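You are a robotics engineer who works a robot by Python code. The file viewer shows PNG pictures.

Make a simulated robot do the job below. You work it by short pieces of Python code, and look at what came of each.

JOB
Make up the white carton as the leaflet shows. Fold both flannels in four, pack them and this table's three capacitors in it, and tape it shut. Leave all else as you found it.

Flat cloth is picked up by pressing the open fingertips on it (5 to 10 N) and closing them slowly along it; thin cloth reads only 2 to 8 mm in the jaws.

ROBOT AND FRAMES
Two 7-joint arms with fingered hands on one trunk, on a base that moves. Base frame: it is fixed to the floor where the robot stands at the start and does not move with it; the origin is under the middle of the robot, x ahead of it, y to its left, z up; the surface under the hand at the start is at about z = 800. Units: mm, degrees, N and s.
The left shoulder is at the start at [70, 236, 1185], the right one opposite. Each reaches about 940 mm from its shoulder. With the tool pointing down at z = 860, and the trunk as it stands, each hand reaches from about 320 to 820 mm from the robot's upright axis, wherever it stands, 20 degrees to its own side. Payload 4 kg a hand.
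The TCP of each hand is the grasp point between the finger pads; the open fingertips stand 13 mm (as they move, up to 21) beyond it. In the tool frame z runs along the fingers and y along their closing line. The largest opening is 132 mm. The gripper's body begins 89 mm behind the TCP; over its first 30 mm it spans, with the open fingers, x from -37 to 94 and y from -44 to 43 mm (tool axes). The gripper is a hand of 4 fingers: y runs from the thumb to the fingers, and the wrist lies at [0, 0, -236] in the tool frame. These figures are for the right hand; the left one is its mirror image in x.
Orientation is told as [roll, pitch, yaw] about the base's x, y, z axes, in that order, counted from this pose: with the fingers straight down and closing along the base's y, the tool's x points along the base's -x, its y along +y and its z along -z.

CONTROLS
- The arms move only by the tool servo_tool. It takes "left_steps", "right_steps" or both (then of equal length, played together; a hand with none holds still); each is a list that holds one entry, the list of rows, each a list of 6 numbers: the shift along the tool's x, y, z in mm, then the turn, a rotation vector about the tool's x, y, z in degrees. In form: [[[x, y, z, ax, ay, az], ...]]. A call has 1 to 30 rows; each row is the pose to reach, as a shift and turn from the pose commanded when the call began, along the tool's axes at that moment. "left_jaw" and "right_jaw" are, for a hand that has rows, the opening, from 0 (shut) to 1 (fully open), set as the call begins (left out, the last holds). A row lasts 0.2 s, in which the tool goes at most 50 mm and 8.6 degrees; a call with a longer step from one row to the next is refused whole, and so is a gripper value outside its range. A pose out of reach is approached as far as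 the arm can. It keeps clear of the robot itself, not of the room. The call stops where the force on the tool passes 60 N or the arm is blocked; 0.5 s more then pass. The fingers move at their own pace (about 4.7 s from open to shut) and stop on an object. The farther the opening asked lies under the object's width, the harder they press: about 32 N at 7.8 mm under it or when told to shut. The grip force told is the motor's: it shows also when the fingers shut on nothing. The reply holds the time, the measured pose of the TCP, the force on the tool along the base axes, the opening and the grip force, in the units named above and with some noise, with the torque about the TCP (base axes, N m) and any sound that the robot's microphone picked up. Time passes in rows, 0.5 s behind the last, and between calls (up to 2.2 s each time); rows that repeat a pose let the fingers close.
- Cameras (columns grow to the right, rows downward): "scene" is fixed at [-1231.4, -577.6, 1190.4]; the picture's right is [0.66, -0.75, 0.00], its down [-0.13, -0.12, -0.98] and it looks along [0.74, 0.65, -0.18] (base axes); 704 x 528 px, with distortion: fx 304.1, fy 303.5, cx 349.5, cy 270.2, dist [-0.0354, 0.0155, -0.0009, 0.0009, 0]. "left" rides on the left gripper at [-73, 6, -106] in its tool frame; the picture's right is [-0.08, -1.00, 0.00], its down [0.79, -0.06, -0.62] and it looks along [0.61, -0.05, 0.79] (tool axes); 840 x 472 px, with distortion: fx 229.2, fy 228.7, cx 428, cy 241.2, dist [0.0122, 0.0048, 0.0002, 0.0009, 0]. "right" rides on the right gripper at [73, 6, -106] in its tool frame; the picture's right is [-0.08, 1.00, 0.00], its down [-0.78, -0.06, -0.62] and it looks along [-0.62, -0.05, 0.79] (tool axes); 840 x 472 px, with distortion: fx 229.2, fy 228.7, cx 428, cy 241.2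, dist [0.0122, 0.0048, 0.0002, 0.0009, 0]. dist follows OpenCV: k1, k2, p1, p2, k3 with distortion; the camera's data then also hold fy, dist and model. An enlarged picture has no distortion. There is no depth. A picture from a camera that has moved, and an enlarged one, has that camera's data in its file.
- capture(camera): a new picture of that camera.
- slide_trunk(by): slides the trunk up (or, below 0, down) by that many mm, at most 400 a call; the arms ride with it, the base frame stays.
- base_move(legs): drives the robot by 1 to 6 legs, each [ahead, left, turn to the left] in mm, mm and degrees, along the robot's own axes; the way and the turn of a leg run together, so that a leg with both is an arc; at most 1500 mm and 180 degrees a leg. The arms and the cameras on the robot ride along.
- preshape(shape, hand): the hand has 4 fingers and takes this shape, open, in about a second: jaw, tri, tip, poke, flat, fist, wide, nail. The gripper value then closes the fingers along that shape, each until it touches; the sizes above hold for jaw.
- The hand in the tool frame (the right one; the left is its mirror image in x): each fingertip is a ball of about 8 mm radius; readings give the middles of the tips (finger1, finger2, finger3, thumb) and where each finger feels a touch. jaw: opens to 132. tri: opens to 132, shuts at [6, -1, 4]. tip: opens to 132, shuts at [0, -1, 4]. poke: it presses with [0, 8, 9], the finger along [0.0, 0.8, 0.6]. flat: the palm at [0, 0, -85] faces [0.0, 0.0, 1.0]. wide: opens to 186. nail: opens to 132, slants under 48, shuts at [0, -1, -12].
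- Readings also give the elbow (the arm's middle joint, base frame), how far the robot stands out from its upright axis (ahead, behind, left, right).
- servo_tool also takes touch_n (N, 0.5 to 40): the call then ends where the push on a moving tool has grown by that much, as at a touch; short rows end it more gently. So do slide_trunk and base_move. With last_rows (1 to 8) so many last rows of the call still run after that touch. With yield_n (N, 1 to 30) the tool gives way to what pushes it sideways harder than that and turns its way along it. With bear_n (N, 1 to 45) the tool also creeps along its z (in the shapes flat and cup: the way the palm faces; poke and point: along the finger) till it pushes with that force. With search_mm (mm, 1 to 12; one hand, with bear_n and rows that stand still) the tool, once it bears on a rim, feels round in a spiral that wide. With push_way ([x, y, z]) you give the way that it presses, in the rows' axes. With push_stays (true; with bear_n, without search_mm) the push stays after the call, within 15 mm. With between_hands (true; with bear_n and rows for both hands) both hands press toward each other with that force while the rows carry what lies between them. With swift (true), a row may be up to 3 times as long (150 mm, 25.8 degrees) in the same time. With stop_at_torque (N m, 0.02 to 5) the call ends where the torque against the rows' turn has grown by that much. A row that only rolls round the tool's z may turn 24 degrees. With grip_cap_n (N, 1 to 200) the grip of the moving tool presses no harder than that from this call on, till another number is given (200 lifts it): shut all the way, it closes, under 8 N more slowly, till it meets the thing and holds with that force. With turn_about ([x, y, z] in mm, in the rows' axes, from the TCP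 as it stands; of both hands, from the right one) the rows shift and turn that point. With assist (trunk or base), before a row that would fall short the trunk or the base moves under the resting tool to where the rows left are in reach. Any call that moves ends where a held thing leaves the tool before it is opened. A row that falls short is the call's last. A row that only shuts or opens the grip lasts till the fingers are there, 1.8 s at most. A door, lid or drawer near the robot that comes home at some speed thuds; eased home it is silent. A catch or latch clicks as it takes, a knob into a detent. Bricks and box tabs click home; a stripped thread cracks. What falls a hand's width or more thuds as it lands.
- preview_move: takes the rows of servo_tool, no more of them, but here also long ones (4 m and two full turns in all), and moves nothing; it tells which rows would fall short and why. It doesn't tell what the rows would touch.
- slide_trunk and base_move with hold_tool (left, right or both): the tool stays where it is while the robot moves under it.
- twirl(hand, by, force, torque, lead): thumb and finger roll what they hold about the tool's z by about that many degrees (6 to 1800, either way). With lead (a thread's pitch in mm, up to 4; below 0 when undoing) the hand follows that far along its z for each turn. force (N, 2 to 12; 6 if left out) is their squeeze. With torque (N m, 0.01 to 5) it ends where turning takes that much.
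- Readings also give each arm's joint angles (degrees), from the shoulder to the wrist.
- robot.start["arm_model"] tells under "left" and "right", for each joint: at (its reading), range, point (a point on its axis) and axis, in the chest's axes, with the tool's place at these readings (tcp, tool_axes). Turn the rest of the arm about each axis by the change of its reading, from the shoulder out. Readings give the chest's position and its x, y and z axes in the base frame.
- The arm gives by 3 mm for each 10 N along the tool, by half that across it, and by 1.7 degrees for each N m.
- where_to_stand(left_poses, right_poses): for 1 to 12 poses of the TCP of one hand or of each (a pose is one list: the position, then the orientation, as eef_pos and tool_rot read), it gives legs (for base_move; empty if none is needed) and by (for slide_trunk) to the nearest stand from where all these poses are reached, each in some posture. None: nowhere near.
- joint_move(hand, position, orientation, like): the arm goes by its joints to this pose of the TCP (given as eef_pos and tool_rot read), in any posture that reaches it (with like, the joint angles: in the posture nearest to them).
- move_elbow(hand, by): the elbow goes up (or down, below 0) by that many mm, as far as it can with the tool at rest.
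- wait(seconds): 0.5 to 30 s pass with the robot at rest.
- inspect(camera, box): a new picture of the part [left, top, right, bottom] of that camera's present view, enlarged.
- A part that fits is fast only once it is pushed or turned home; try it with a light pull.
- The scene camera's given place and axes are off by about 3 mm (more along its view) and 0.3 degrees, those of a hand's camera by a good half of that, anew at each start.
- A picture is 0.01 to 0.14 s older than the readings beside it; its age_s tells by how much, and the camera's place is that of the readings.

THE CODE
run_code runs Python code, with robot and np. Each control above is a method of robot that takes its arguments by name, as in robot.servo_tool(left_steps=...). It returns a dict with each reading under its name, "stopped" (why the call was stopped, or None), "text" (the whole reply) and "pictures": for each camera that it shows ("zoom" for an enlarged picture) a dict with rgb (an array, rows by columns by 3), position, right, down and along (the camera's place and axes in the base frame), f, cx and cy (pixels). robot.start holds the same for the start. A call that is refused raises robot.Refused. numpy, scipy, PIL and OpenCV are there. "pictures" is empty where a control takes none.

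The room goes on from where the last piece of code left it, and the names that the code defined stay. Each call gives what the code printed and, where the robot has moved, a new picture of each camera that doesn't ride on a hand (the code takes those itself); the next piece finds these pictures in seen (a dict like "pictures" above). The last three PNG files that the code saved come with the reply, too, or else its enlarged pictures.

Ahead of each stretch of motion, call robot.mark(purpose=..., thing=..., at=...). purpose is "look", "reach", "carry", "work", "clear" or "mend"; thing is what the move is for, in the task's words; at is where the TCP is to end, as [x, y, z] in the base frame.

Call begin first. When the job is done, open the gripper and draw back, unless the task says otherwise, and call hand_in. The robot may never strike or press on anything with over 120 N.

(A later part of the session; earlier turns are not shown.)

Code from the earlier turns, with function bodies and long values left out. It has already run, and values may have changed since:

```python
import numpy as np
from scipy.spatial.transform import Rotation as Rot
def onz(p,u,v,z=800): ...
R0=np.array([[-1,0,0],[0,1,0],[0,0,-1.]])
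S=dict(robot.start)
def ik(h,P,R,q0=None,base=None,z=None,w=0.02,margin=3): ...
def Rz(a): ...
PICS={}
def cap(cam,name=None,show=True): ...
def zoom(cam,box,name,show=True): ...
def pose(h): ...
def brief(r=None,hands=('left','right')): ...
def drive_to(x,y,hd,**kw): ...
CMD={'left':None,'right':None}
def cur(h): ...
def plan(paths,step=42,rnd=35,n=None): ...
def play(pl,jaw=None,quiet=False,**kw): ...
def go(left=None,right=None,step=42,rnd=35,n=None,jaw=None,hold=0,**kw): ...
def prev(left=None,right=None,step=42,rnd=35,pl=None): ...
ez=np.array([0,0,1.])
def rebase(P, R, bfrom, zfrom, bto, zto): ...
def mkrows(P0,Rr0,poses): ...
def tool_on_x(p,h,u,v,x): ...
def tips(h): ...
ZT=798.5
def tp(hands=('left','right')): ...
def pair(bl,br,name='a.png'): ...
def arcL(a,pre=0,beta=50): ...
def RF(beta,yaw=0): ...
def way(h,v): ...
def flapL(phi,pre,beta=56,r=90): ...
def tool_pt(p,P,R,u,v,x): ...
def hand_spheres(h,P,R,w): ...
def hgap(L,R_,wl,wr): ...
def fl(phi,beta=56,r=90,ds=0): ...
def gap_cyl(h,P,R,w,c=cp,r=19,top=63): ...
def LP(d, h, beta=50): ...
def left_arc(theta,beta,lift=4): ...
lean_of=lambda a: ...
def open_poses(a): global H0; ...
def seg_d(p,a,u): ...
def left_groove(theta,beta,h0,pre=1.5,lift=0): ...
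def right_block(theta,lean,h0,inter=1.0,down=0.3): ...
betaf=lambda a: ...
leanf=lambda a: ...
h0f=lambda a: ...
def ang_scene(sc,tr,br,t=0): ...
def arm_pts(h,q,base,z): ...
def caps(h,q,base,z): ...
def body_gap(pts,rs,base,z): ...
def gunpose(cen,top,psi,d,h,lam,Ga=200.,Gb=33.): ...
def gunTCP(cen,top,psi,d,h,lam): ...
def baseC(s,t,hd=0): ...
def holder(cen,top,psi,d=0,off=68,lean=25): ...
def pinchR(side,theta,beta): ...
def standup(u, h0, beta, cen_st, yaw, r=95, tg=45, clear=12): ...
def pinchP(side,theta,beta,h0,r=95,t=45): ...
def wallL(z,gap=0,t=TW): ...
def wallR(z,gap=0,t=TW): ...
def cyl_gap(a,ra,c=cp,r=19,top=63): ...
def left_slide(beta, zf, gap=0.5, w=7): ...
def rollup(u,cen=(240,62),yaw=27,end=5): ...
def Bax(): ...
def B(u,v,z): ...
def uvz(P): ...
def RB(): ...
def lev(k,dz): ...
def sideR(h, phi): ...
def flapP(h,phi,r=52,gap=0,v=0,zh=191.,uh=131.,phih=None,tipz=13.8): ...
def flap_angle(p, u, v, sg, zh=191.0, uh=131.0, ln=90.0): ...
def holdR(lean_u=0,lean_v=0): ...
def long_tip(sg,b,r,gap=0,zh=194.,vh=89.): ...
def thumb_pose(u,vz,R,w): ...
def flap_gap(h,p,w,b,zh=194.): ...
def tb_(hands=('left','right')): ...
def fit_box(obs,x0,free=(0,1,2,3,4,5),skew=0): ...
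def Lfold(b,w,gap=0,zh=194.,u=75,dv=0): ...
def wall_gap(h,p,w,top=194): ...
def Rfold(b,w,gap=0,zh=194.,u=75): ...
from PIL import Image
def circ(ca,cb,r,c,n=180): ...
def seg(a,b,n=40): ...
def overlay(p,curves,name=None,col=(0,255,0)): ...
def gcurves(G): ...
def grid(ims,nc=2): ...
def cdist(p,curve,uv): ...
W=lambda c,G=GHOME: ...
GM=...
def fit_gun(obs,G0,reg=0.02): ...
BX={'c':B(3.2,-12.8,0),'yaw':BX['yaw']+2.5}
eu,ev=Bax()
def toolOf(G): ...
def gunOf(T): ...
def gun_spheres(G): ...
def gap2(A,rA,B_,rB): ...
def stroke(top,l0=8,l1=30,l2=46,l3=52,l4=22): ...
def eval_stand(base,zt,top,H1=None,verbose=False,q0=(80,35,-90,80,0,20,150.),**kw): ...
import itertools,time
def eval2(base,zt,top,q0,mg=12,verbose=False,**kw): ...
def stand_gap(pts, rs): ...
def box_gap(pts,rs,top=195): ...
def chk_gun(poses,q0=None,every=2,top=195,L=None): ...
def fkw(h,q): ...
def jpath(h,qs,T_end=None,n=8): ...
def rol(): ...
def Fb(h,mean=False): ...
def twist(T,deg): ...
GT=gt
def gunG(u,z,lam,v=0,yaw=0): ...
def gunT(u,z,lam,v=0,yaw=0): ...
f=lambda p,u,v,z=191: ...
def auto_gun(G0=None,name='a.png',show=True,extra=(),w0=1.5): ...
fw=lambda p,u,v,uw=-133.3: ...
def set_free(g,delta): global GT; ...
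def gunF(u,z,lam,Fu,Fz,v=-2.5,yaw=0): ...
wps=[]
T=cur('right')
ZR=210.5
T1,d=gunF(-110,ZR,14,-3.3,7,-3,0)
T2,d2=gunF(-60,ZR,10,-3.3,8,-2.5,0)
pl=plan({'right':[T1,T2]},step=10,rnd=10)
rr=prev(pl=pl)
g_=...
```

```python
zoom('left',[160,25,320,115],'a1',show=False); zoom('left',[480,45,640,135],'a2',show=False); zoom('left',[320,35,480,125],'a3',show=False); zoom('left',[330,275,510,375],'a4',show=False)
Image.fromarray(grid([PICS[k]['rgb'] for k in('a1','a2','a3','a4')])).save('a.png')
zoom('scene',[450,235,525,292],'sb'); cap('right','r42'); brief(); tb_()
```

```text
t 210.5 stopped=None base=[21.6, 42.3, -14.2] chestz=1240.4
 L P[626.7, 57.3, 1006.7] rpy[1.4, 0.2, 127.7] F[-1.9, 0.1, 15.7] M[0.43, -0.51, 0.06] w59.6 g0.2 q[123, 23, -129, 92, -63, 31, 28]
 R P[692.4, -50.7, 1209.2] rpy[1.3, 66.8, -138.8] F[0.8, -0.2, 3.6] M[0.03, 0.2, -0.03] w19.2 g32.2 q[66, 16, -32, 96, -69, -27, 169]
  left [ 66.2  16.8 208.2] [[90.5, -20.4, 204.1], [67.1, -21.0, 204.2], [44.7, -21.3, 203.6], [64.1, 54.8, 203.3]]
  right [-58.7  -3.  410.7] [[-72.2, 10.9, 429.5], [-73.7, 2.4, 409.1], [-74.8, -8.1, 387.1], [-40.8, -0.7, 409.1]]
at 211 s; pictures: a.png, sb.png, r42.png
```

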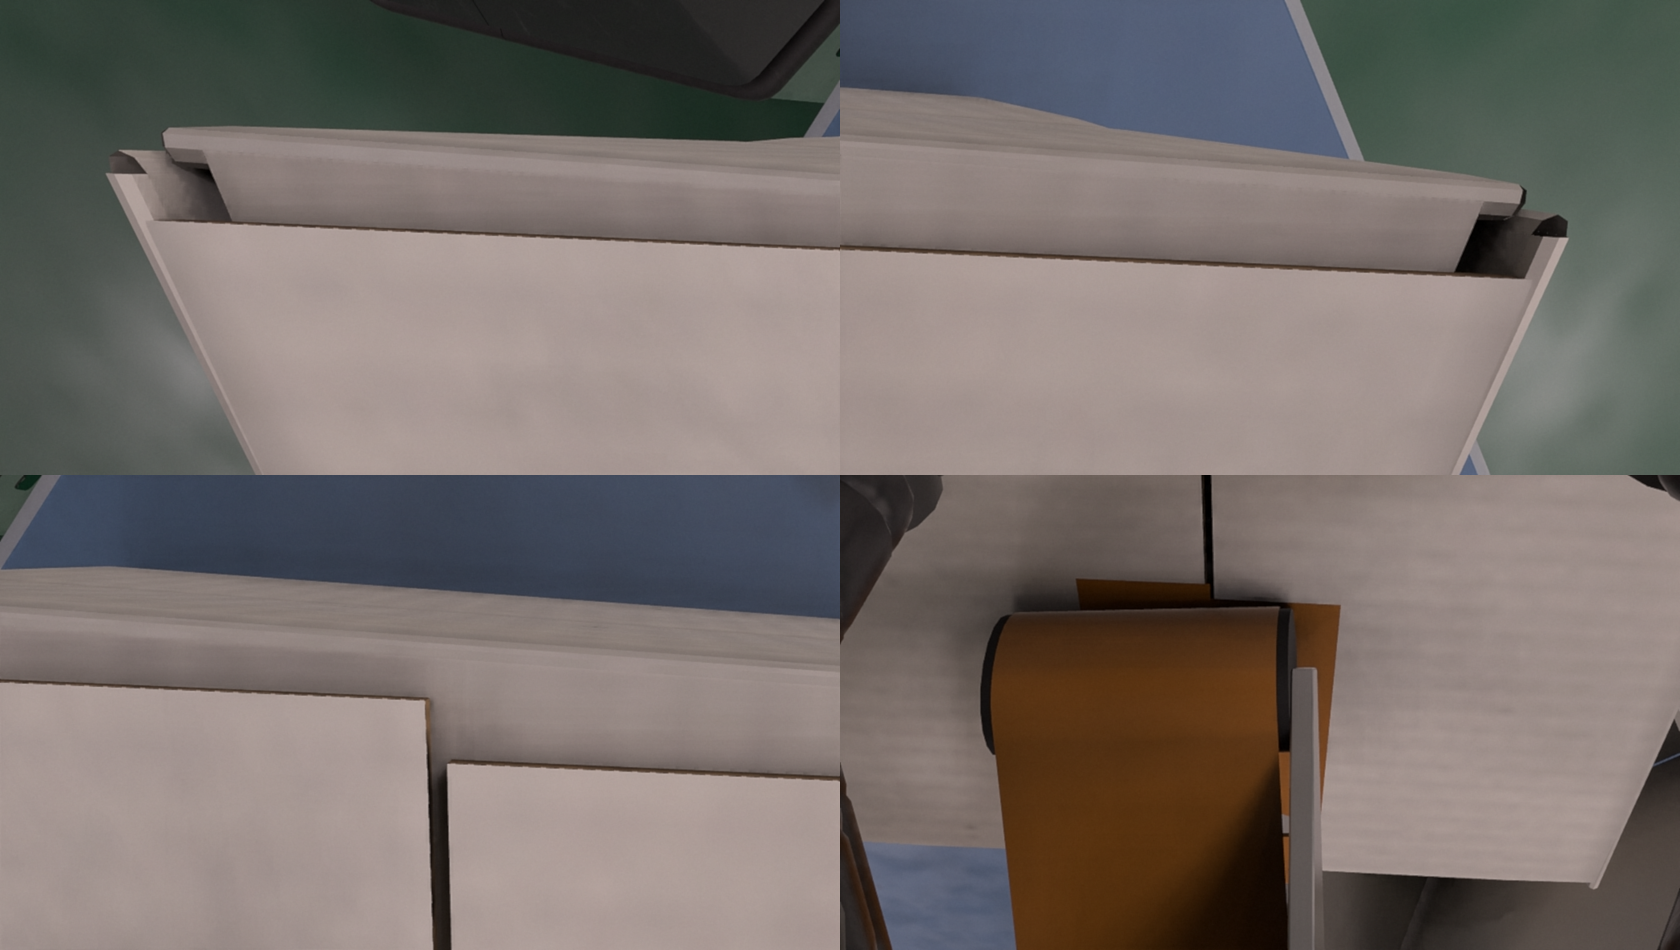

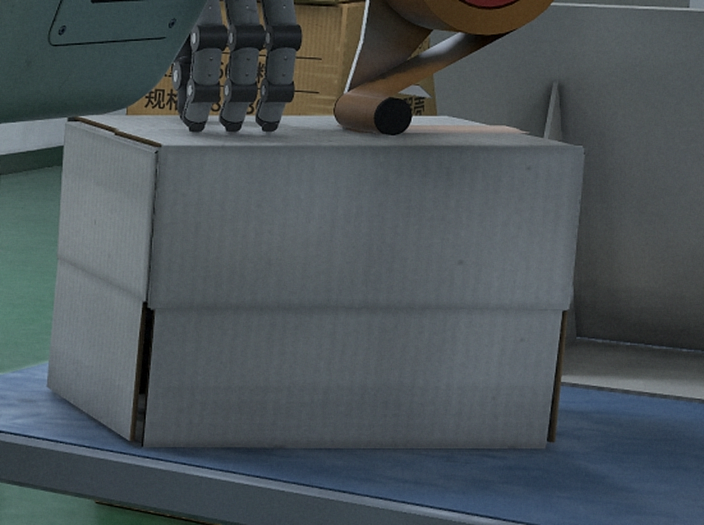

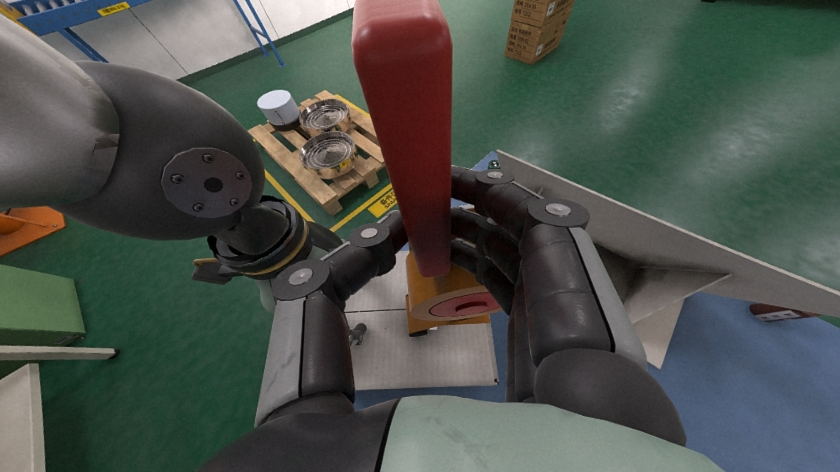

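```python
a1,a2,a3,a4=[PICS[k] for k in('a1','a2','a3','a4')]
for zt in (194,):
    f2=lambda p,u,v,dz=0: uvz(onz(p,u,v,ZT+zt+dz)).round(1)
    print('near hinge L',f2(a1,108,173),'far hinge L',f2(a2,727,237),'short hinge',f2(a1,165,130,-3),f2(a2,683,187,-3))
    print('  near flap',f2(a1,149,222),f2(a3,425,225),'R end',f2(a4,80,370))
    print('  far flap',f2(a3,448,289),f2(a2,684,280),'R end',f2(a4,490,396),f2(a4,752,409))
    print('  tape',f2(a4,236,104),f2(a4,370,109),f2(a4,374,124),f2(a4,500,130),'seam',f2(a4,367,10))
gz=PICS['gz']; print('right cam: seam',f(gz,60,245),f(gz,245,236),'tape near edge',f(gz,400,286),f(gz,515,280),'corner',f(gz,541,465))
```

```text
near hinge L [136.5 -89.1 194. ] far hinge L [131.8  95.6 194. ] short hinge [139.3 -85.3 191. ] [134.9  92.2 191. ]
  near flap [133.4 -87.7 194. ] [133.3   2.2 194. ] R end [-117.8  -67.9  194. ]
  far flap [129.   4. 194.] [128.7  93.7 194. ] R end [-122.3   29.7  194. ] [-123.4   92.7  194. ]
  tape [-15.6 -21.  194. ] [-15.5   2.9 194. ] [-19.7   3.6 194. ] [-19.9  26.3 194. ] seam [ 10.1   2.9 194. ]
right cam: seam [ 72.7  -0.1 191. ] [-11.4  -0.1 191. ] tape near edge [-78.6 -24.3 191. ] [-127.5  -24.   191. ] corner [-126.4  -91.3  191. ]
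at 211 s; pictures: none, as the robot has not moved
```

```python
RO=np.array([206,-32.1,-1.3]); BL=np.array([193.5,-6.2,-1.3])
for k,c in (('roller',25),('rollerb',-27.5)): GM[k]=circ(206,-32.1,12.2,c)
GM['blade']=seg((193.5,-6.2,-27),(193.5,-6.2,25)); GM['bladet']=seg((193.5,-6.2,25),(184.7,-16.5,25))
BX={'c':B(3.5,0,0),'yaw':BX['yaw']}; eu,ev=Bax()
g_=auto_gun(G0=(pose('right')[0],pose('right')[1]@g_[1]),show=False); set_free(g_,1.0)
print('finger contacts in gun frame',[(GT[1].T@(np.array(t)-GT[0])).round(1).tolist() for t in S['right_touch']])
def endpath(lw=50,N=6,top=193):
    out=[]
    for ph in (0,20,40,60,75,90):
        f_=np.radians(ph); lam=15+(lw-15)*min(1,ph/80)
        out.append(gunF(126+17.5*np.sin(f_),top-5.5+17.5*np.cos(f_),lam,N*np.sin(f_),N*np.cos(f_),0,0))
    out.append(gunF(143.5,top-52,lw,N,0,0,0)); return out
def evalE(base,zt,lw,HL_,verbose=False):
    q=np.array(S['right_joint angles']); ql,el,erl=ik('left',*HL_,q0=S['left_joint angles'],base=base,z=zt,margin=4); b,rb=caps('left',ql,base,zt); h2,r2=hand_spheres('left',*HL_,56); E=[];bg=ag=1e9
    for T,d in [gunF(50,205,10,0,8,0,0)]+endpath(lw):
        q,e,er=ik('right',*T,q0=q,base=base,z=zt,margin=4); E.append(round(e+3*er))
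        a,ra=caps('right',q,base,zt); hs,hr_=hand_spheres('right',*T,20); gs,gr=gun_spheres((gunOf(T)[0],gunOf(T)[1]@Rz(d))); A_=np.vstack([a[3:],hs,gs]); rA=np.r_[ra[3:],hr_,gr]
        g0=body_gap(A_[4:],rA[4:],base,zt)+15; g=gap2(A_,rA,np.vstack([b,h2]),np.r_[rb,r2]); bg=min(bg,g0); ag=min(ag,g)
        if verbose: print(uvz(T[0]).round(),round(d,1),q.round().astype(int),E[-1],round(g0),round(g))
    return max(E),round(el+3*erl),round(bg),round(ag),ql.round().astype(int).tolist()
HL_=(B(40,108,206),holdR(0,10))
b0=S['robot x, y, heading']; z0=S['chest position'][2]
for lw in (48,60): print(lw,evalE(b0,z0,lw,HL_,True))
```

```text
gun in tool [ 0.3 -0.6 -0.3] [-5.9 21.6  1.7] rms 0.39 | roller [-33.3 -10.8 204.6] lam 1.0 axis off (u,z) deg [-5.8  1.7]
finger contacts in gun frame [[-19.4, 11.1, -12.1], [2.3, 10.7, -2.2], [23.1, 11.1, 5.8], [2.2, -11.2, -3.2]]
[ 54.  -1. 413.] -1.5 [ 53  -3 -27 113 -80 -60 168] 5 196 26
[148.  -1. 412.] -0.4 [ 40 -19 -30 119 -80 -81 157] 12 128 21
[183.  -1. 406.] -5.1 [ 41 -19 -39 120 -76 -89 149] 0 117 15
[217.  -1. 393.] -9.5 [ 51 -14 -54 120 -78 -93 160] 0 80 26
[248.  -1. 375.] -13.7 [ 58 -15 -66 118 -80 -99 165] 0 47 19
[268.  -1. 359.] -16.5 [  61  -16  -74  116  -80 -104  166] 0 27 30
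[275.  -1. 350.] -19.7 [  63  -16  -79  114  -80 -106  166] 0 21 45
[275.  -1. 303.] -19.7 [  76  -14  -95  114  -59 -102  168] 0 21 74
48 (12, 0, 21, 15, [117, 16, -143, 63, -58, 53, 12])
[ 54.  -1. 413.] -1.5 [ 53  -3 -27 113 -80 -60 168] 5 196 26
[148.  -1. 412.] -0.4 [ 40 -19 -30 119 -80 -81 157] 12 128 21
[194.  -1. 403.] -4.3 [ 43 -19 -42 120 -80 -90 154] 0 107 18
[237.  -1. 384.] -8.1 [ 53 -15 -59 119 -80 -97 163] 0 61 17
[274.  -1. 357.] -11.5 [  60  -17  -74  115  -80 -105  166] 0 23 26
[298.  -1. 331.] -13.9 [  64  -19  -85  112  -77 -109  166] 0 6 59
[305.  -1. 319.] -17.4 [  75  -19  -95  112  -59 -107  159] 0 3 73
[305.  -1. 272.] -17.4 [  79  -19 -104  111  -51 -105  161] 11 2 90
60 (12, 0, 2, 17, [117, 16, -143, 63, -58, 53, 12])
at 211 s; pictures: 441_zoom.png
```

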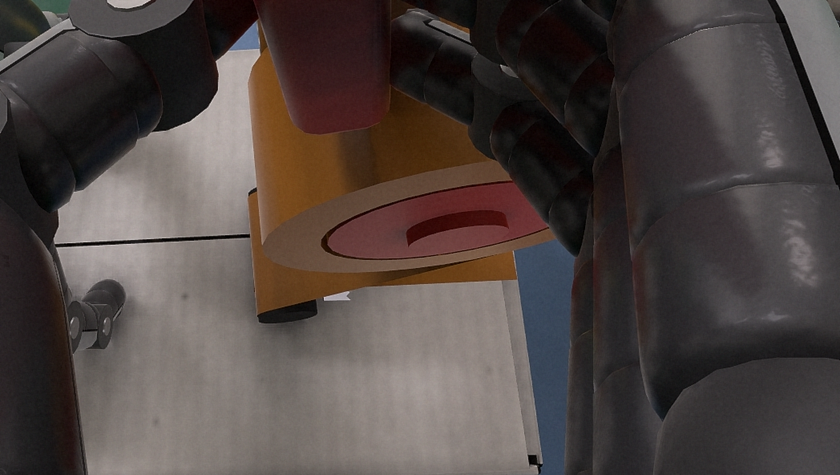

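```python
GT_now=(GT[0].copy(),GT[1].copy())
def with_droop(dr):
    return (GT_now[0],R0@Rot.from_rotvec(np.radians([-3,dr,0.5])).as_matrix())
t0=time.time()
for dr in (21,13):
    GT=with_droop(dr); out=[]
    for s_,t_,hd,z in itertools.product((240,300,360),(-565,-610),(-30,-18,-7),(1240,1320)):
        r_=evalE(baseC(s_,t_,hd),z,58,(B(50,112,206),holdR(0,4)))
        if r_[0]<15 and r_[1]<10 and r_[2]>5: print(dr,(s_,t_,hd,z),r_)
GT=GT_now; print(time.time()-t0)
```

```text
21 (240, -610, -18, 1320) (0, 0, 23, 26, [113, 33, -143, 70, -57, 35, 13])
21 (240, -610, -7, 1240) (0, 0, 44, -15, [113, 12, -143, 52, -64, 51, 5])
21 (300, -610, -30, 1240) (1, 0, 15, 17, [127, 46, -143, 80, -70, 32, 15])
21 (300, -610, -30, 1320) (0, 0, 15, 27, [119, 47, -143, 80, -61, 28, 18])
21 (300, -610, -18, 1240) (7, 0, 25, 25, [119, 25, -142, 68, -63, 43, 16])
21 (300, -610, -7, 1240) (11, 0, 48, -12, [112, 5, -143, 48, -63, 53, 10])
21 (300, -610, -7, 1320) (0, 0, 48, 8, [105, 6, -143, 49, -55, 47, 15])
21 (360, -565, -7, 1320) (0, 0, 11, 27, [108, 6, -135, 62, -56, 39, 24])
21 (360, -610, -30, 1240) (1, 0, 21, 27, [124, 39, -141, 78, -67, 35, 21])
21 (360, -610, -30, 1320) (0, 0, 21, 27, [115, 40, -140, 78, -59, 29, 24])
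21 (360, -610, -18, 1240) (0, 0, 43, 27, [117, 18, -140, 63, -62, 45, 20])
21 (360, -610, -18, 1320) (0, 0, 43, 27, [109, 19, -139, 63, -57, 38, 22])
21 (360, -610, -7, 1320) (0, 0, 56, 4, [102, -3, -143, 39, -58, 51, 16])
13 (240, -565, -7, 1240) (1, 0, 15, 21, [119, 20, -139, 71, -61, 42, 14])
13 (240, -610, -30, 1240) (4, 0, 8, 12, [130, 54, -143, 80, -75, 29, 7])
13 (240, -610, -30, 1320) (0, 0, 16, 27, [121, 55, -143, 81, -65, 25, 10])
13 (240, -610, -18, 1240) (0, 0, 41, 15, [121, 32, -143, 69, -65, 41, 9])
13 (240, -610, -18, 1320) (0, 0, 41, 26, [113, 33, -143, 70, -57, 35, 13])
13 (240, -610, -7, 1240) (4, 0, 59, -15, [113, 12, -143, 52, -64, 51, 5])
13 (240, -610, -7, 1320) (0, 0, 60, 2, [107, 13, -143, 53, -56, 45, 11])
13 (300, -565, -18, 1320) (0, 0, 6, 27, [114, 32, -137, 81, -58, 29, 23])
13 (300, -565, -7, 1240) (0, 0, 23, 27, [118, 13, -136, 68, -61, 43, 19])
13 (300, -565, -7, 1320) (0, 0, 23, 27, [109, 14, -136, 67, -56, 36, 21])
13 (300, -610, -30, 1240) (0, 0, 25, 27, [127, 46, -143, 80, -70, 32, 15])
13 (300, -610, -30, 1320) (0, 0, 25, 27, [119, 47, -143, 80, -61, 28, 18])
13 (300, -610, -18, 1240) (0, 0, 49, 25, [119, 25, -142, 68, -63, 43, 16])
13 (300, -610, -18, 1320) (0, 0, 49, 27, [111, 26, -140, 67, -57, 36, 18])
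13 (300, -610, -7, 1240) (0, 0, 68, -12, [112, 5, -143, 48, -63, 53, 10])
13 (300, -610, -7, 1320) (0, 0, 68, 8, [105, 6, -143, 49, -55, 47, 15])
13 (360, -565, -30, 1240) (0, 0, 9, 27, [128, 44, -139, 90, -68, 30, 28])
13 (360, -565, -30, 1320) (0, 0, 9, 27, [119, 45, -139, 90, -60, 24, 30])
13 (360, -565, -18, 1240) (0, 0, 24, 27, [120, 25, -134, 77, -64, 37, 26])
13 (360, -565, -18, 1320) (0, 0, 19, 27, [112, 25, -134, 77, -58, 30, 28])
13 (360, -565, -7, 1240) (13, 0, 30, 27, [116, 5, -136, 62, -60, 46, 23])
13 (360, -610, -30, 1240) (0, 0, 48, 27, [124, 39, -141, 78, -67, 35, 21])
13 (360, -610, -30, 1320) (0, 0, 48, 27, [115, 40, -140, 78, -59, 29, 24])
13 (360, -610, -18, 1240) (0, 0, 67, 27, [117, 18, -140, 63, -62, 45, 20])
13 (360, -610, -18, 1320) (0, 0, 67, 27, [109, 19, -139, 63, -57, 38, 22])
13 (360, -610, -7, 1240) (0, 1, 75, -24, [107, -5, -143, 34, -70, 58, 6])
13 (360, -610, -7, 1320) (0, 0, 39, 4, [102, -3, -143, 39, -58, 51, 16])
16.626537084579468
at 211 s; pictures: none, as the robot has not moved
```

```python
GT=with_droop(13); print(evalE(b0,z0,58,(B(50,112,206),holdR(0,4)),True)); GT=GT_now
P,R=pose('left'); HL_=(B(50,112,206.5),holdR(0,4))
pl=plan({'left':[(P+ez*12+ev*5,R),(B(52,105,219),holdR(0,4)),HL_]},step=28,rnd=14); rr=prev(pl=pl)
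print([round(hgap(x,pose('right'),58,20)) for x in pl['left']])
if 'every row' in rr['text']:
    robot.mark(purpose='work',thing='hold the carton steady',at=[float(x) for x in HL_[0]])
    r=play(pl); r=play({'left':[cur('left')]*5},bear_n=15,push_way=way('left',-ez),push_stays=True); tb_(); print(Fb('left'),Fb('right'))
    cap('left','l36')
```

```text
[ 54.  -1. 413.] -1.5 [ 56  14 -40 117 -52 -46 161] 0 217 27
[148.  -1. 412.] -0.4 [ 56   6 -48 123 -54 -61 165] 0 169 17
[192.  -1. 403.] -4.4 [ 67   7 -65 125 -41 -70 157] 0 124 20
[233.  -1. 386.] -8.3 [ 84   4 -83 125 -35 -77 160] 0 83 49
[270.  -1. 360.] -11.9 [ 91  -5 -94 123 -37 -85 162] 0 48 42
[294.  -1. 336.] -14.4 [  94  -12 -100  121  -39  -91  161] 0 28 59
[301.  -1. 324.] -17.8 [  95  -15 -103  119  -40  -93  160] 0 21 68
[301.  -1. 278.] -17.8 [  96  -19 -111  116  -40  -95  168] 2 21 82
(2, 0, 21, 17, [119, 19, -140, 69, -61, 43, 14])
every row is in reach
left fingertips at the last pose, as now bent (base frame): [[663.0, 103.0, 994.0], [678.0, 85.0, 994.0], [693.0, 68.0, 994.0], [736.0, 135.0, 988.0]]
[55, 70, 86, 103, 106]
t 212.0 stopped=None base=[21.6, 42.3, -14.2] chestz=1239.7
 L P[706.2, 109.1, 1001.4] rpy[6.2, -0.1, 129.9] F[-2.6, 0.7, 12.3] M[-0.28, 0.42, -0.06] w61.6 g0.1 q[116, 22, -132, 67, -69, 40, 7]
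  >> left_touch: [[-24.1, 39.9, 13.7], [-0.5, 39.8, 13.4], [21.8, 39.0, 14.3], -] | right_touch: [[22.8, 9.7, 5.9], [-0.5, 10.0, 3.5], [-23.4, 11.0, 3.7], [-0.7, -12.5, 3.2]] | left joints allow a turn about the tool's z of: [190.0, -170.0]
t 213.2 stopped=None base=[21.6, 42.3, -14.2] chestz=1239.5
 L P[706.0, 108.9, 1001.6] rpy[6.6, -0.1, 129.9] F[-3.1, 0.9, 15.0] M[-0.27, 0.59, -0.08] w60.8 g0.1 q[116, 22, -132, 67, -69, 40, 7]
  >> left_mean force: [-2.92, 0.9, 14.73] | left_touch: [[-24.0, 39.4, 14.1], [-1.4, 38.6, 14.2], [22.0, 38.0, 14.2], -] | right_mean force: [0.54, 0.12, 3.55] | right_touch: [[23.0, 9.3, 5.5], [-0.8, 9.9, 3.9], [-22.9, 11.0, 4.7], [-0.5, -11.9, 2.9]] | left joints allow a turn about the tool's z of: [190.0, -170.0]
  left [ 50.8 110.6 203.1] [[73.9, 73.0, 202.5], [51.1, 73.3, 202.4], [28.5, 72.8, 202.3], [50.2, 150.4, 193.5]]
  right [-62.2  -2.8 410.1] [[-75.7, 11.2, 428.9], [-77.2, 2.6, 408.5], [-78.4, -8.0, 386.5], [-44.3, -0.5, 408.6]]
(array([ 2.7, -1.8, 15. ]), array([ 0.6,  0.2, -0.1])) (array([-0.3,  0.7,  3.6]), array([ 0.2,  0.2, -0.1]))
at 213 s; pictures: scene, l36.png
```

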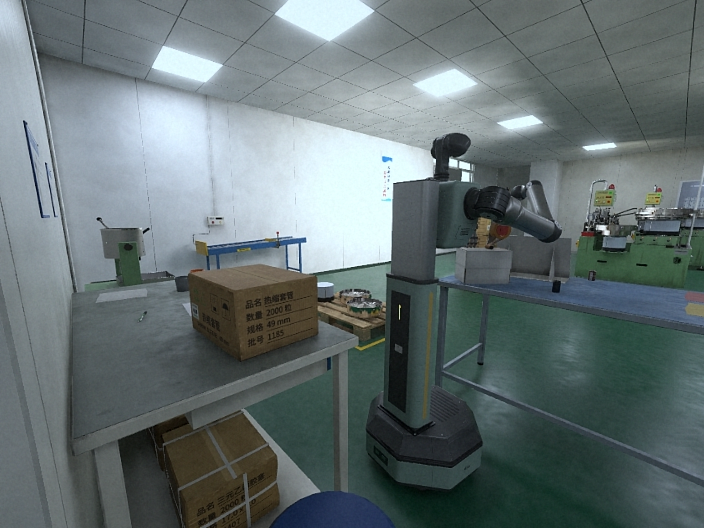

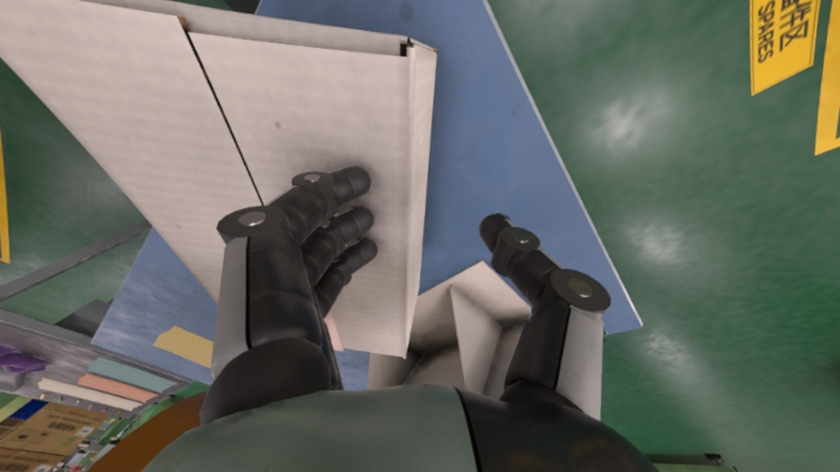

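```python
def GTmod(dr,roll): return (GT_now[0],R0@Rot.from_rotvec(np.radians([roll,dr,0.5])).as_matrix())
GT=GTmod(18,-5.9); T1,d=gunF(35,205,10,0,8,-2,-4); print(T1[0],d)
pl=plan({'right':[T1]},step=13); print(len(pl['right'])); chk_gun(pl['right'],every=4); rr=prev(pl=pl)
if 'every row' in rr['text']:
    robot.mark(purpose='work',thing='tape the carton bottom',at=[float(x) for x in T1[0]])
    r=play(pl,bear_n=8,push_way=way('right',-ez)); print(rol(),Fb('right'),Fb('left')); print(S['right_fingertips'])
    g_=auto_gun(); cap('left','l37')
```

```text
[ 627.3   26.2 1211.8] -1.4878222467900082
10
0 [ 690.  -47. 1209.] [ 66  16 -32  96 -69 -28 169] 0 roller [-27. -23. 205.] stand 164 box 0 cap 321 left 68 body 268 low 195
4 [ 660.  -12. 1210.] [ 59   9 -29 106 -72 -44 169] 0 roller [  1. -12. 204.] stand 190 box 0 cap 300 left 45 body 236 low 195
8 [ 630.   23. 1212.] [ 56   5 -33 114 -69 -58 169] 0 roller [ 27.  -3. 205.] stand 215 box 2 cap 296 left 29 body 212 low 197
9 [ 627.   26. 1212.] [ 56   5 -34 115 -68 -59 169] 0 roller [ 30.  -2. 205.] stand 217 box 2 cap 296 left 28 body 210 low 197
every row is in reach
right fingertips at the last pose, as now bent (base frame): [[642.0, 23.0, 1233.0], [638.0, 15.0, 1212.0], [635.0, 6.0, 1190.0], [619.0, 41.0, 1206.0]]
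t 215.7 stopped=None base=[21.6, 42.3, -14.2] chestz=1239.4
 R P[626.2, 25.1, 1210.4] rpy[37.2, 69.4, -114.2] F[-0.1, -0.9, 7.2] M[-0.3, 0.2, -0.01] w18.0 g32.0 q[60, 10, -40, 116, -65, -57, 174]
  >> left_touch: [[-24.3, 38.4, 14.1], [-1.2, 37.8, 14.9], [21.2, 38.8, 13.9], -] | right_touch: [[23.1, 7.3, 4.9], [-0.1, 8.5, 5.4], [-22.5, 10.9, 4.4], [1.3, -12.4, 2.9]] | right joints allow a turn about the tool's z of: [20.0, -360.0] | heard: rip
(array([ 27.9,  -3.7, 203.9]), 11.9) (array([-0.6, -0.7,  7.2]), array([ 0.3, -0.1, -0. ])) (array([ 2. ,  0.1, 15.7]), array([ 0.6,  0.2, -0. ]))
[[23.3, 12.2, 5.4], [0.3, 14.0, 4.3], [-23.8, 16.0, 4.7], [-0.2, -19.0, 2.7]]
gun in tool [ 0.1 -1.4  0.2] [-4.3 20.4  4.3] rms 0.26 | roller [ 13.2   4.3 205. ] lam 16.1 axis off (u,z) deg [ 4.3 -2.5]
at 216 s; pictures: scene, a.png, l37.png
```

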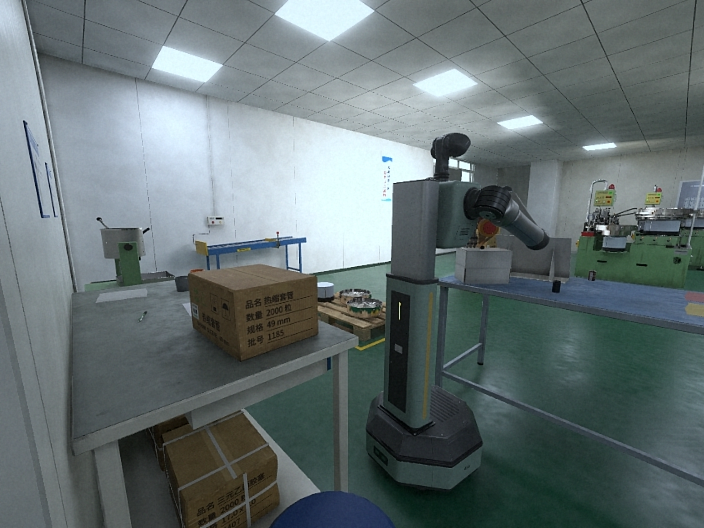

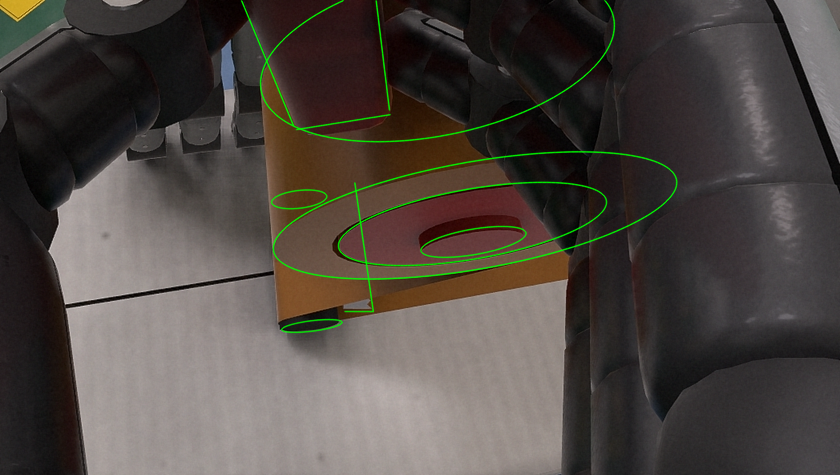

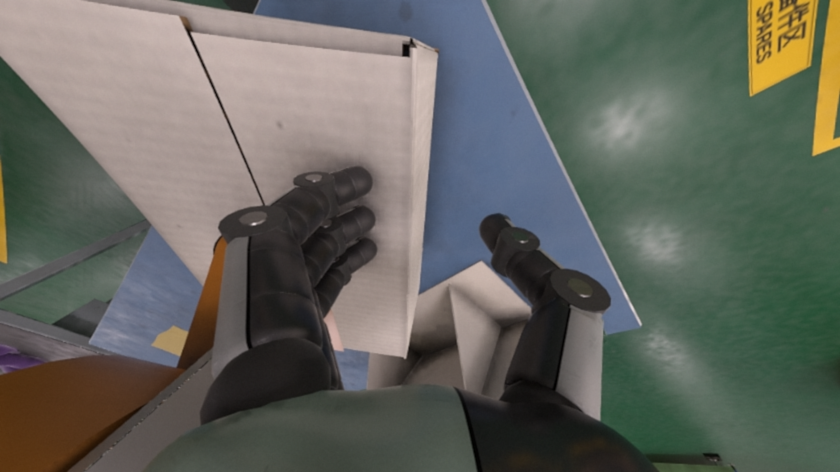

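```python
set_free(g_,3.7); GT_now=(GT[0].copy(),GT[1].copy()); print(np.degrees(Rot.from_matrix(R0.T@GT[1]).as_rotvec()))
for s_,t_,hd in itertools.product((300,340,380),(-590,-615,-640),(-28,-22,-16)):
    r_=evalE(baseC(s_,t_,hd),1240,62,pose('left'))
    if r_[0]<3 and r_[1]<3 and r_[2]>15: print((s_,t_,hd),r_)
```

```text
[-4.9 20.3  0.6]
(300, -640, -28) (0, 0, 37, 25, [119, 40, -139, 65, -72, 39, 6])
(300, -640, -22) (0, 0, 40, 10, [115, 28, -139, 56, -71, 44, 5])
(340, -640, -28) (0, 0, 36, 28, [117, 35, -137, 63, -72, 39, 9])
(380, -615, -28) (0, 0, 31, 28, [117, 35, -133, 69, -71, 36, 16])
(380, -615, -16) (2, 0, 48, 20, [111, 11, -136, 49, -69, 49, 11])
(380, -640, -28) (0, 0, 53, 28, [115, 30, -136, 59, -72, 41, 11])
at 216 s; pictures: none, as the robot has not moved
```

```python
sc=cap('scene','sc2',show=False)
for z in (700,750,800): print(z,onz(sc,358,337,z).round(),onz(sc,200,278,z).round())
print('leg',onz(sc,342,492,0).round(),'pallet',onz(sc,362,349,0).round(),onz(sc,400,338,0).round())
print(baseC(340,-640,-28)); print(evalE(baseC(340,-640,-28),1240,62,pose('left'),True))
```

```text
700 [-322.  167.  700.] [-233. 1879.  700.]
750 [-415.   91.  750.] [-334. 1629.  750.]
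800 [-507.   15.  800.] [-436. 1378.  800.]
leg [-411.  180.    0.] pallet [ 786. 1027.    0.] [1228.  901.    0.]
(np.float64(-34.47551828883559), np.float64(151.04902313803416), -35.25)
[ 53.  -2. 414.] -1.5 [ 67  -4 -42  85 -55 -30 147] 0 235 28
[147.  -2. 413.] -0.4 [ 63  -6 -47 100 -56 -42 154] 0 211 37
[195.  -2. 403.] -4.2 [ 64  -5 -58 109 -45 -52 143] 0 170 32
[239.  -2. 383.] -7.8 [ 73  -2 -78 115 -22 -59 130] 0 113 48
[278.  -2. 354.] -11.1 [  95   -7 -104  116    6  -67  127] 0 68 38
[303.  -2. 327.] -13.4 [ 108  -19 -120  115   27  -75  120] 0 42 59
[310.  -2. 314.] -17.0 [  86  -19 -123  110   66  -67   62] 0 36 67
[310.  -2. 267.] -17.0 [  77  -19 -127  105   71  -60   56] 0 36 82
(0, 0, 36, 28, [117, 35, -137, 63, -72, 39, 9])
at 216 s; pictures: none, as the robot has not moved
```

```python
for bb in((380,-615,-28),(380,-615,-20),(370,-610,-22)):
    print(bb,np.round(baseC(*bb))); print(evalE(baseC(*bb),1240,56,pose('left'),True))
```

```text
(380, -615, -28) [ -5. 188. -35.]
[ 53.  -2. 414.] -1.5 [ 64   1 -38  92 -61 -29 150] 0 236 28
[147.  -2. 413.] -0.4 [ 61  -1 -43 107 -63 -41 159] 0 211 42
[190.  -2. 405.] -4.6 [ 60   0 -52 115 -55 -51 148] 0 173 50
[230.  -2. 388.] -8.6 [ 64   3 -67 122 -34 -59 131] 0 121 56
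[266.  -2. 364.] -12.3 [ 86   3 -98 125   5 -66 118] 0 78 61
[289.  -2. 342.] -14.9 [ 112  -11 -121  124   29  -74  124] 0 52 61
[296.  -2. 331.] -18.3 [ 109  -19 -131  121   66  -75   89] 0 44 66
[296.  -2. 284.] -18.3 [  87  -16 -132  116   80  -65   60] 0 44 79
(0, 0, 44, 28, [117, 35, -133, 69, -71, 36, 16])
(380, -615, -20) [ -5. 188. -27.]
[ 53.  -2. 414.] -1.5 [ 62   9 -34 100 -64 -31 155] 0 244 28
[147.  -2. 413.] -0.4 [ 60   6 -39 114 -68 -43 166] 0 217 42
[190.  -2. 405.] -4.6 [ 60   6 -47 121 -62 -54 156] 0 179 36
[230.  -2. 388.] -8.6 [ 64  10 -64 127 -40 -64 139] 0 130 49
[266.  -2. 364.] -12.3 [  99    8 -103  129   -5  -72  141] 0 89 57
[289.  -2. 342.] -14.9 [ 117   -6 -118  129    0  -80  152] 0 64 65
[296.  -2. 331.] -18.3 [ 121  -13 -122  128    0  -84  155] 0 57 66
[296.  -2. 284.] -18.3 [ 118  -19 -126  125  -10  -88  168] 4 54 79
(4, 0, 54, 28, [112, 20, -133, 57, -71, 43, 13])
(370, -610, -22) [ -1. 177. -29.]
[ 53.  -2. 414.] -1.5 [ 62   6 -36  99 -63 -32 155] 0 239 28
[147.  -2. 413.] -0.4 [ 61   3 -41 113 -67 -44 165] 0 213 42
[190.  -2. 405.] -4.6 [ 60   3 -50 120 -60 -55 155] 0 170 47
[230.  -2. 388.] -8.6 [ 67   7 -67 126 -38 -64 139] 0 120 56
[266.  -2. 364.] -12.3 [  99    4 -102  128   -7  -72  142] 0 78 60
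[289.  -2. 342.] -14.9 [ 115   -8 -116  127   -2  -80  152] 0 53 64
[296.  -2. 331.] -18.3 [ 119  -15 -120  126   -2  -84  154] 0 46 66
[296.  -2. 284.] -18.3 [ 115  -19 -121  123  -17  -87  168] 7 41 79
(7, 0, 41, 28, [114, 26, -132, 63, -71, 39, 14])
at 216 s; pictures: none, as the robot has not moved
```

```python
robot.mark(purpose='work',thing='tape the carton bottom',at=[float(x) for x in pose('right')[0]])
r=drive_to(*baseC(380,-615,-25),hold_tool='both'); CMD['left']=CMD['right']=None; brief(r); print(rol(),Fb('right'),Fb('left')); tb_()
g_=auto_gun(); cap('left','l38')
```

```text
t 219.3 stopped=None base=[-1.7, 182.9, -32.8] chestz=1239.6
 L P[707.0, 108.5, 1001.8] rpy[6.5, -0.1, 129.7] F[-2.0, 2.7, 17.0] M[-0.47, 0.5, -0.09] w60.8 g0.1 q[116, 31, -131, 67, -72, 37, 15]
 R P[626.2, 25.5, 1210.3] rpy[36.7, 69.7, -114.9] F[-0.2, -0.2, 6.0] M[-0.15, 0.19, -0.05] w18.0 g31.8 q[62, 6, -40, 98, -55, -33, 152]
  >> left_touch: [[-23.7, 38.7, 14.3], [-1.6, 38.5, 13.6], [22.8, 39.5, 13.8], -] | right_touch: [[22.8, 6.9, 5.2], [-0.3, 9.3, 5.6], [-22.9, 11.3, 5.1], [-0.5, -13.3, 2.9]]
(array([ 27.9,   6.3, 203.6]), 12.2) (array([-0. , -0.3,  6. ]), array([ 0.2,  0. , -0.1])) (array([ 3.4,  0.2, 17. ]), array([ 0.7, -0. , -0.1]))
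  left [ 49.8 111.1 203.3] [[73.1, 73.6, 202.6], [50.3, 73.8, 202.5], [27.7, 73.2, 202.4], [49.1, 150.9, 193.7]]
  right [ 38.8  -4.2 411.8] [[28.9, 4.8, 434.7], [24.4, -2.5, 413.8], [18.8, -10.1, 391.5], [56.4, 1.5, 406.9]]
gun in tool [ 0.6 -1.5  0.1] [-4.  20.8  3.6] rms 0.2 | roller [ 16.6   6.9 205.2] lam 15.3 axis off (u,z) deg [ 4.8 -3.1]
at 219 s; pictures: scene, a.png, l38.png
```

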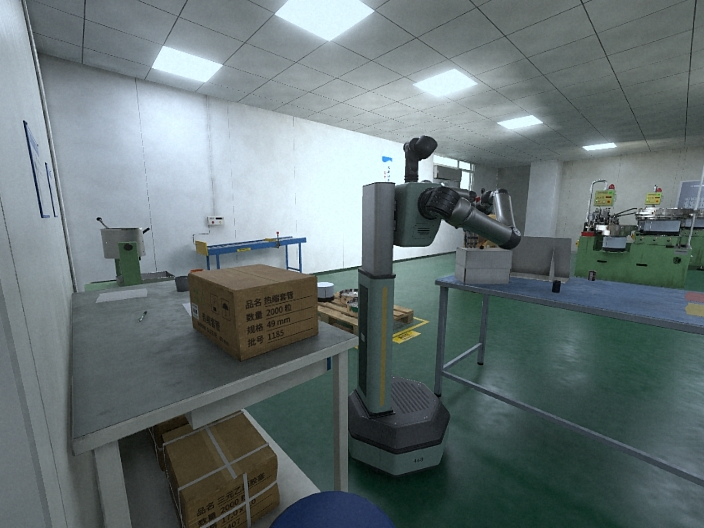

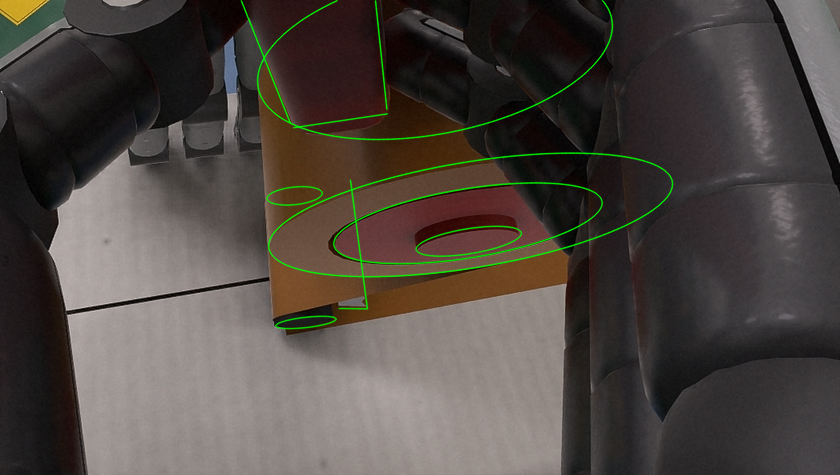

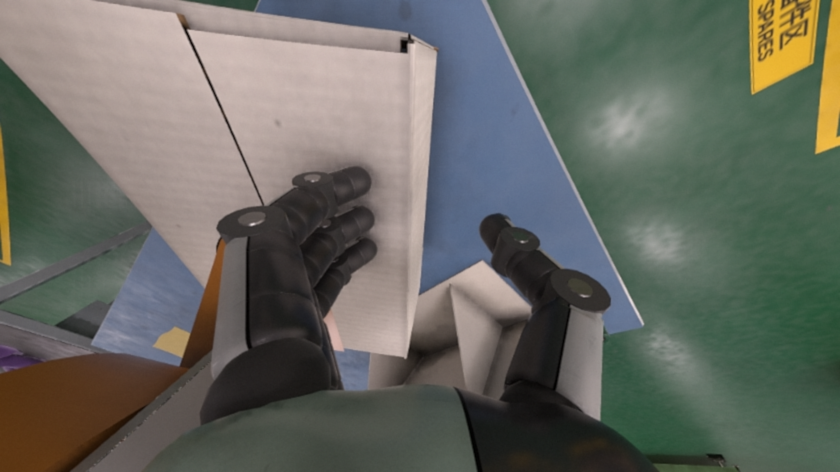

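```python
set_free(g_,3.0); GT_now=(GT[0].copy(),GT[1].copy())
print('seam by right cam',f(PICS['gz'],70,312,193),f(PICS['gz'],265,280,193))
T0_,d=gunF(45,205,13,-0.5,8.5,1,0); T1,d=gunF(108,205,13,-0.5,8.5,0,0); print(T1[0],d)
pl=plan({'right':[T0_,T1]},step=13); print(len(pl['right'])); chk_gun(pl['right'],every=4); rr=prev(pl=pl)
if 'every row' in rr['text']:
    robot.mark(purpose='work',thing='tape the carton bottom',at=[float(x) for x in T1[0]])
    r=play(pl,bear_n=6,push_way=way('right',-ez)); print(rol(),Fb('right'),Fb('left')); print(S['right_fingertips'])
    g_=auto_gun(); cap('left','l39'); zoom('scene',[445,225,520,290],'sb')
```

```text
seam by right cam [110.9   2.8 193. ] [ 31.1   2.7 193. ]
[ 574.6   90.2 1211.2] 1.236110866604506
9
0 [ 625.   28. 1210.] [ 62   6 -40  97 -55 -32 152] 0 roller [ 30.   7. 204.] stand 215 box 1 cap 399 left 19 body 238 low 196
4 [ 600.   61. 1211.] [ 64   5 -40 100 -62 -31 157] 0 roller [ 74.   1. 205.] stand 240 box 2 cap 425 left 25 body 235 low 197
8 [ 575.   90. 1211.] [ 64   4 -42 105 -64 -35 163] 0 roller [112.  -0. 205.] stand 266 box 2 cap 432 left 35 body 226 low 197
every row is in reach
right fingertips at the last pose, as now bent (base frame): [[589.0, 89.0, 1233.0], [586.0, 80.0, 1212.0], [584.0, 70.0, 1191.0], [566.0, 105.0, 1206.0]]
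t 221.4 stopped=None base=[-1.7, 182.8, -32.8] chestz=1239.5
 R P[574.5, 89.9, 1210.3] rpy[32.6, 67.0, -113.9] F[0.3, 0.0, 2.4] M[-0.12, 0.12, -0.05] w16.8 g32.3 q[63, 3, -42, 106, -64, -36, 163]
  >> left_touch: [[-24.0, 38.7, 14.2], [-1.3, 38.8, 14.3], [21.8, 39.3, 14.9], -] | right_touch: [[23.0, 6.0, 3.2], [-0.1, 8.2, 4.5], [-22.9, 10.1, 4.2], [-0.3, -15.2, 4.4]] | right joints allow a turn about the tool's z of: [20.0, -360.0] | heard: rip, rip
(array([111.3,  -0.2, 203.8]), 12.0) (array([-0.2,  0.2,  2.4]), array([ 0.2, -0. , -0.1])) (array([ 2.3, -0.5, 15. ]), array([ 0.6, -0.1, -0. ]))
[[23.5, 10.6, 3.7], [0.2, 12.7, 3.8], [-23.1, 13.8, 5.3], [0.2, -20.6, 3.3]]
gun in tool [-0.3 -2.5  1.2] [ 0.8 22.5  4.2] rms 0.22 | roller [ 95.3   8.5 204.3] lam 16.6 axis off (u,z) deg [ 4.  -2.7]
at 221 s; pictures: scene, a.png, l39.png, sb.png
```

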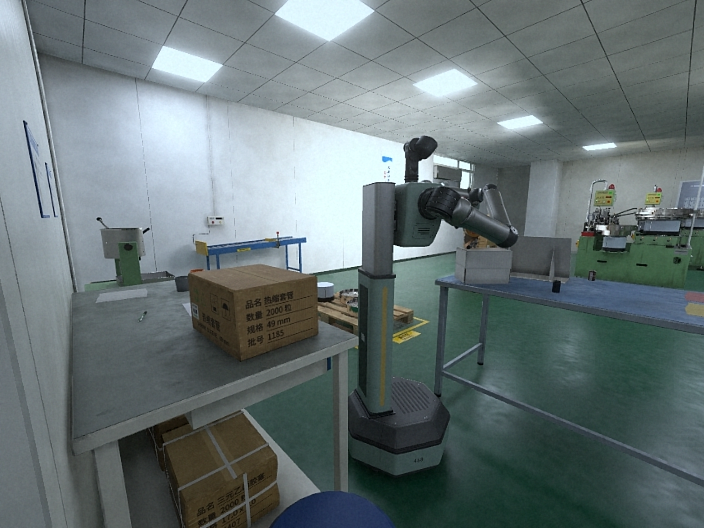

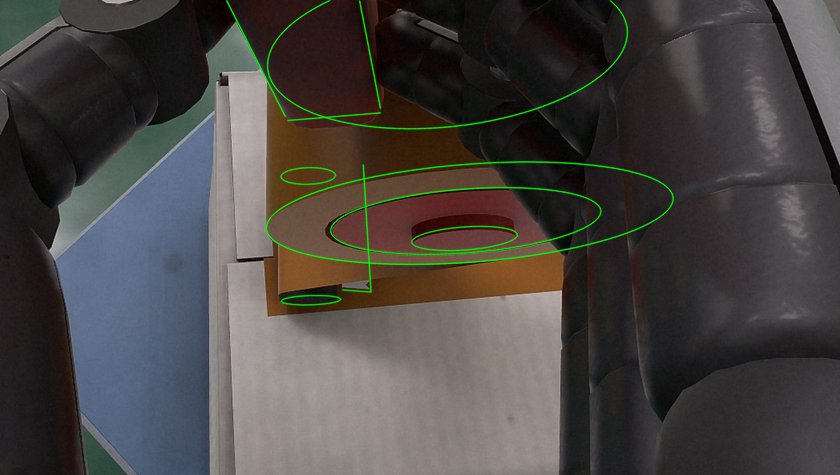

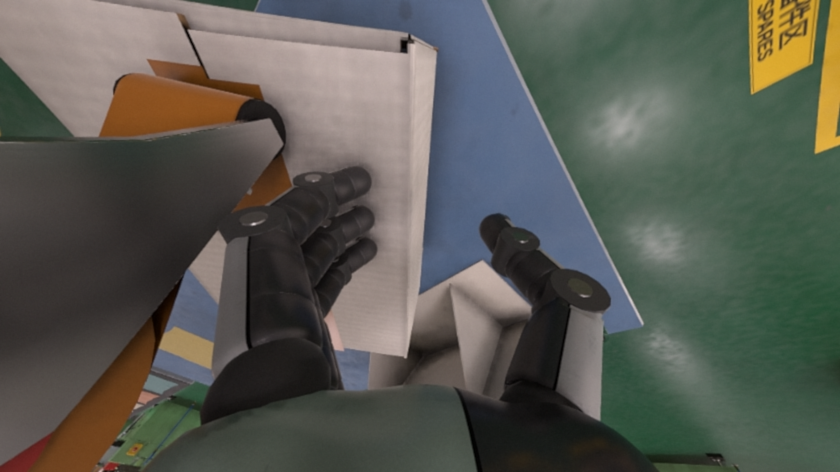

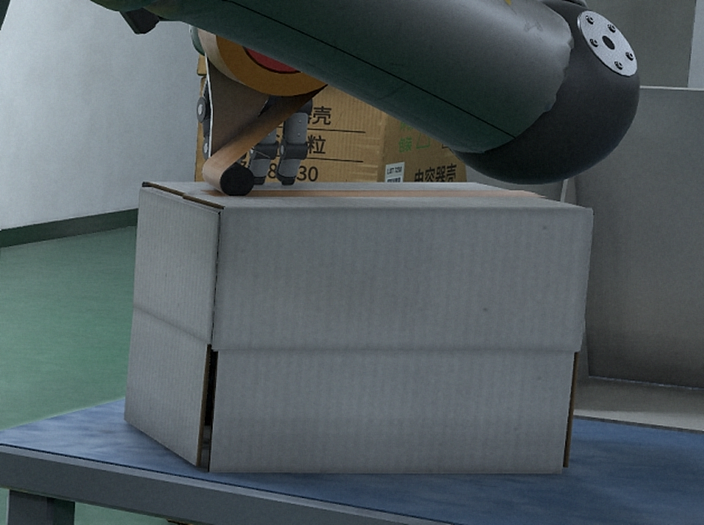

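```python
gz=PICS['gz']; print('wall top',f(gz,209,260,188),f(gz,210,450,188),f(gz,216,85,188),'flap ends',f(gz,228,263,193),f(gz,237,258,193),'tape front',f(gz,266,290,193))
set_free(g_,3.4); GT_now=(GT[0].copy(),GT[1].copy())
T1,d=gunF(121,204.3,20,-0.5,8,4,-1); pl1=plan({'right':[T1]},n=5)
robot.mark(purpose='work',thing='tape the carton bottom',at=[float(x) for x in T1[0]])
rr=prev(pl=pl1)
if 'every row' in rr['text']:
    r=play(pl1,bear_n=6,push_way=way('right',-ez)); print(rol(),Fb('right'),Fb('left'))
    g_=auto_gun()
    wps=[gunF(133,207,32,0,0,3,-1)[0],gunF(146,200,46,0,0,3,-1)[0],gunF(149,184,56,0,0,3,-1.4)[0],gunF(145,181,58,3,0,3,-1.4)[0]]
    pl=plan({'right':wps},step=30,rnd=10); chk_gun(pl['right'],every=2); prev(pl=pl)
```

```text
wall top [137.8   5.1 188. ] [139.3 -66.6 188. ] [132.1  90.4 188. ] flap ends [129.8   2.  193. ] [125.9   3.9 193. ] tape front [114.3 -10.4 193. ]
every row is in reach
right fingertips at the last pose, as now bent (base frame): [[566.0, 124.0, 1230.0], [564.0, 112.0, 1210.0], [562.0, 102.0, 1190.0], [543.0, 138.0, 1201.0]]
t 222.8 stopped=None base=[-1.7, 182.8, -32.8] chestz=1239.5
 R P[553.4, 121.4, 1206.6] rpy[37.0, 62.8, -107.0] F[0.3, -0.4, 3.9] M[-0.23, -0.02, -0.01] w17.2 g32.1 q[65, 1, -44, 109, -68, -38, 165]
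  >> left_touch: [[-22.3, 39.6, 14.2], [0.1, 38.9, 13.7], [23.3, 39.4, 13.9], -] | right_touch: [[22.2, 5.3, 3.7], [-1.9, 8.3, 2.9], [-24.4, 10.6, 5.2], [1.7, -14.5, 2.6]] | right joints allow a turn about the tool's z of: [10.0, -360.0] | heard: rip
(array([132.2,   4.7, 200.3]), 16.8) (array([-0.5, -0. ,  3.9]), array([ 0.1, -0.2, -0. ])) (array([ 2.4,  0.1, 14.9]), array([ 0.6,  0. , -0. ]))
gun in tool [ 0.2 -2.8  0.8] [ 1.7 23.2  6.4] rms 0.18 | roller [112.2   7.1 204.7] lam 22.6 axis off (u,z) deg [ 1.2 -1. ]
0 [ 550.  125. 1206.] [ 65   1 -44 109 -68 -39 164] 0 roller [131.   5. 201.] stand 287 box -2 cap 431 left 39 body 219 low 193
2 [ 535.  143. 1203.] [ 65   1 -48 114 -67 -45 161] 0 roller [125.   4. 204.] stand 296 box 2 cap 431 left 42 body 192 low 197
4 [ 517.  164. 1198.] [ 66   0 -53 118 -65 -53 157] 0 roller [121.   3. 212.] stand 306 box 10 cap 431 left 41 body 153 low 205
6 [ 494.  191. 1178.] [ 66  -1 -62 122 -57 -62 150] 0 roller [127.   3. 211.] stand 313 box 8 cap 430 left 47 body 108 low 203
8 [ 474.  217. 1151.] [ 77   1 -81 125 -37 -70 143] 0 roller [133.   3. 206.] stand 319 box 3 cap 448 left 41 body 68 low 198
10 [ 463.  232. 1124.] [  95   -5 -100  125  -22  -75  148] 0 roller [130.   3. 205.] stand 317 box 1 cap 479 left 48 body 42 low 196
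12 [ 462.  232. 1118.] [ 102   -8 -106  125  -19  -78  149] 0 roller [121.   2. 216.] stand 312 box 11 cap 476 left 46 body 39 low 206
every row is in reach
right fingertips at the last pose, as now bent (base frame): [[462.0, 250.0, 1136.0], [468.0, 229.0, 1130.0], [475.0, 208.0, 1124.0], [460.0, 239.0, 1098.0]]
at 223 s; pictures: scene, a.png
```

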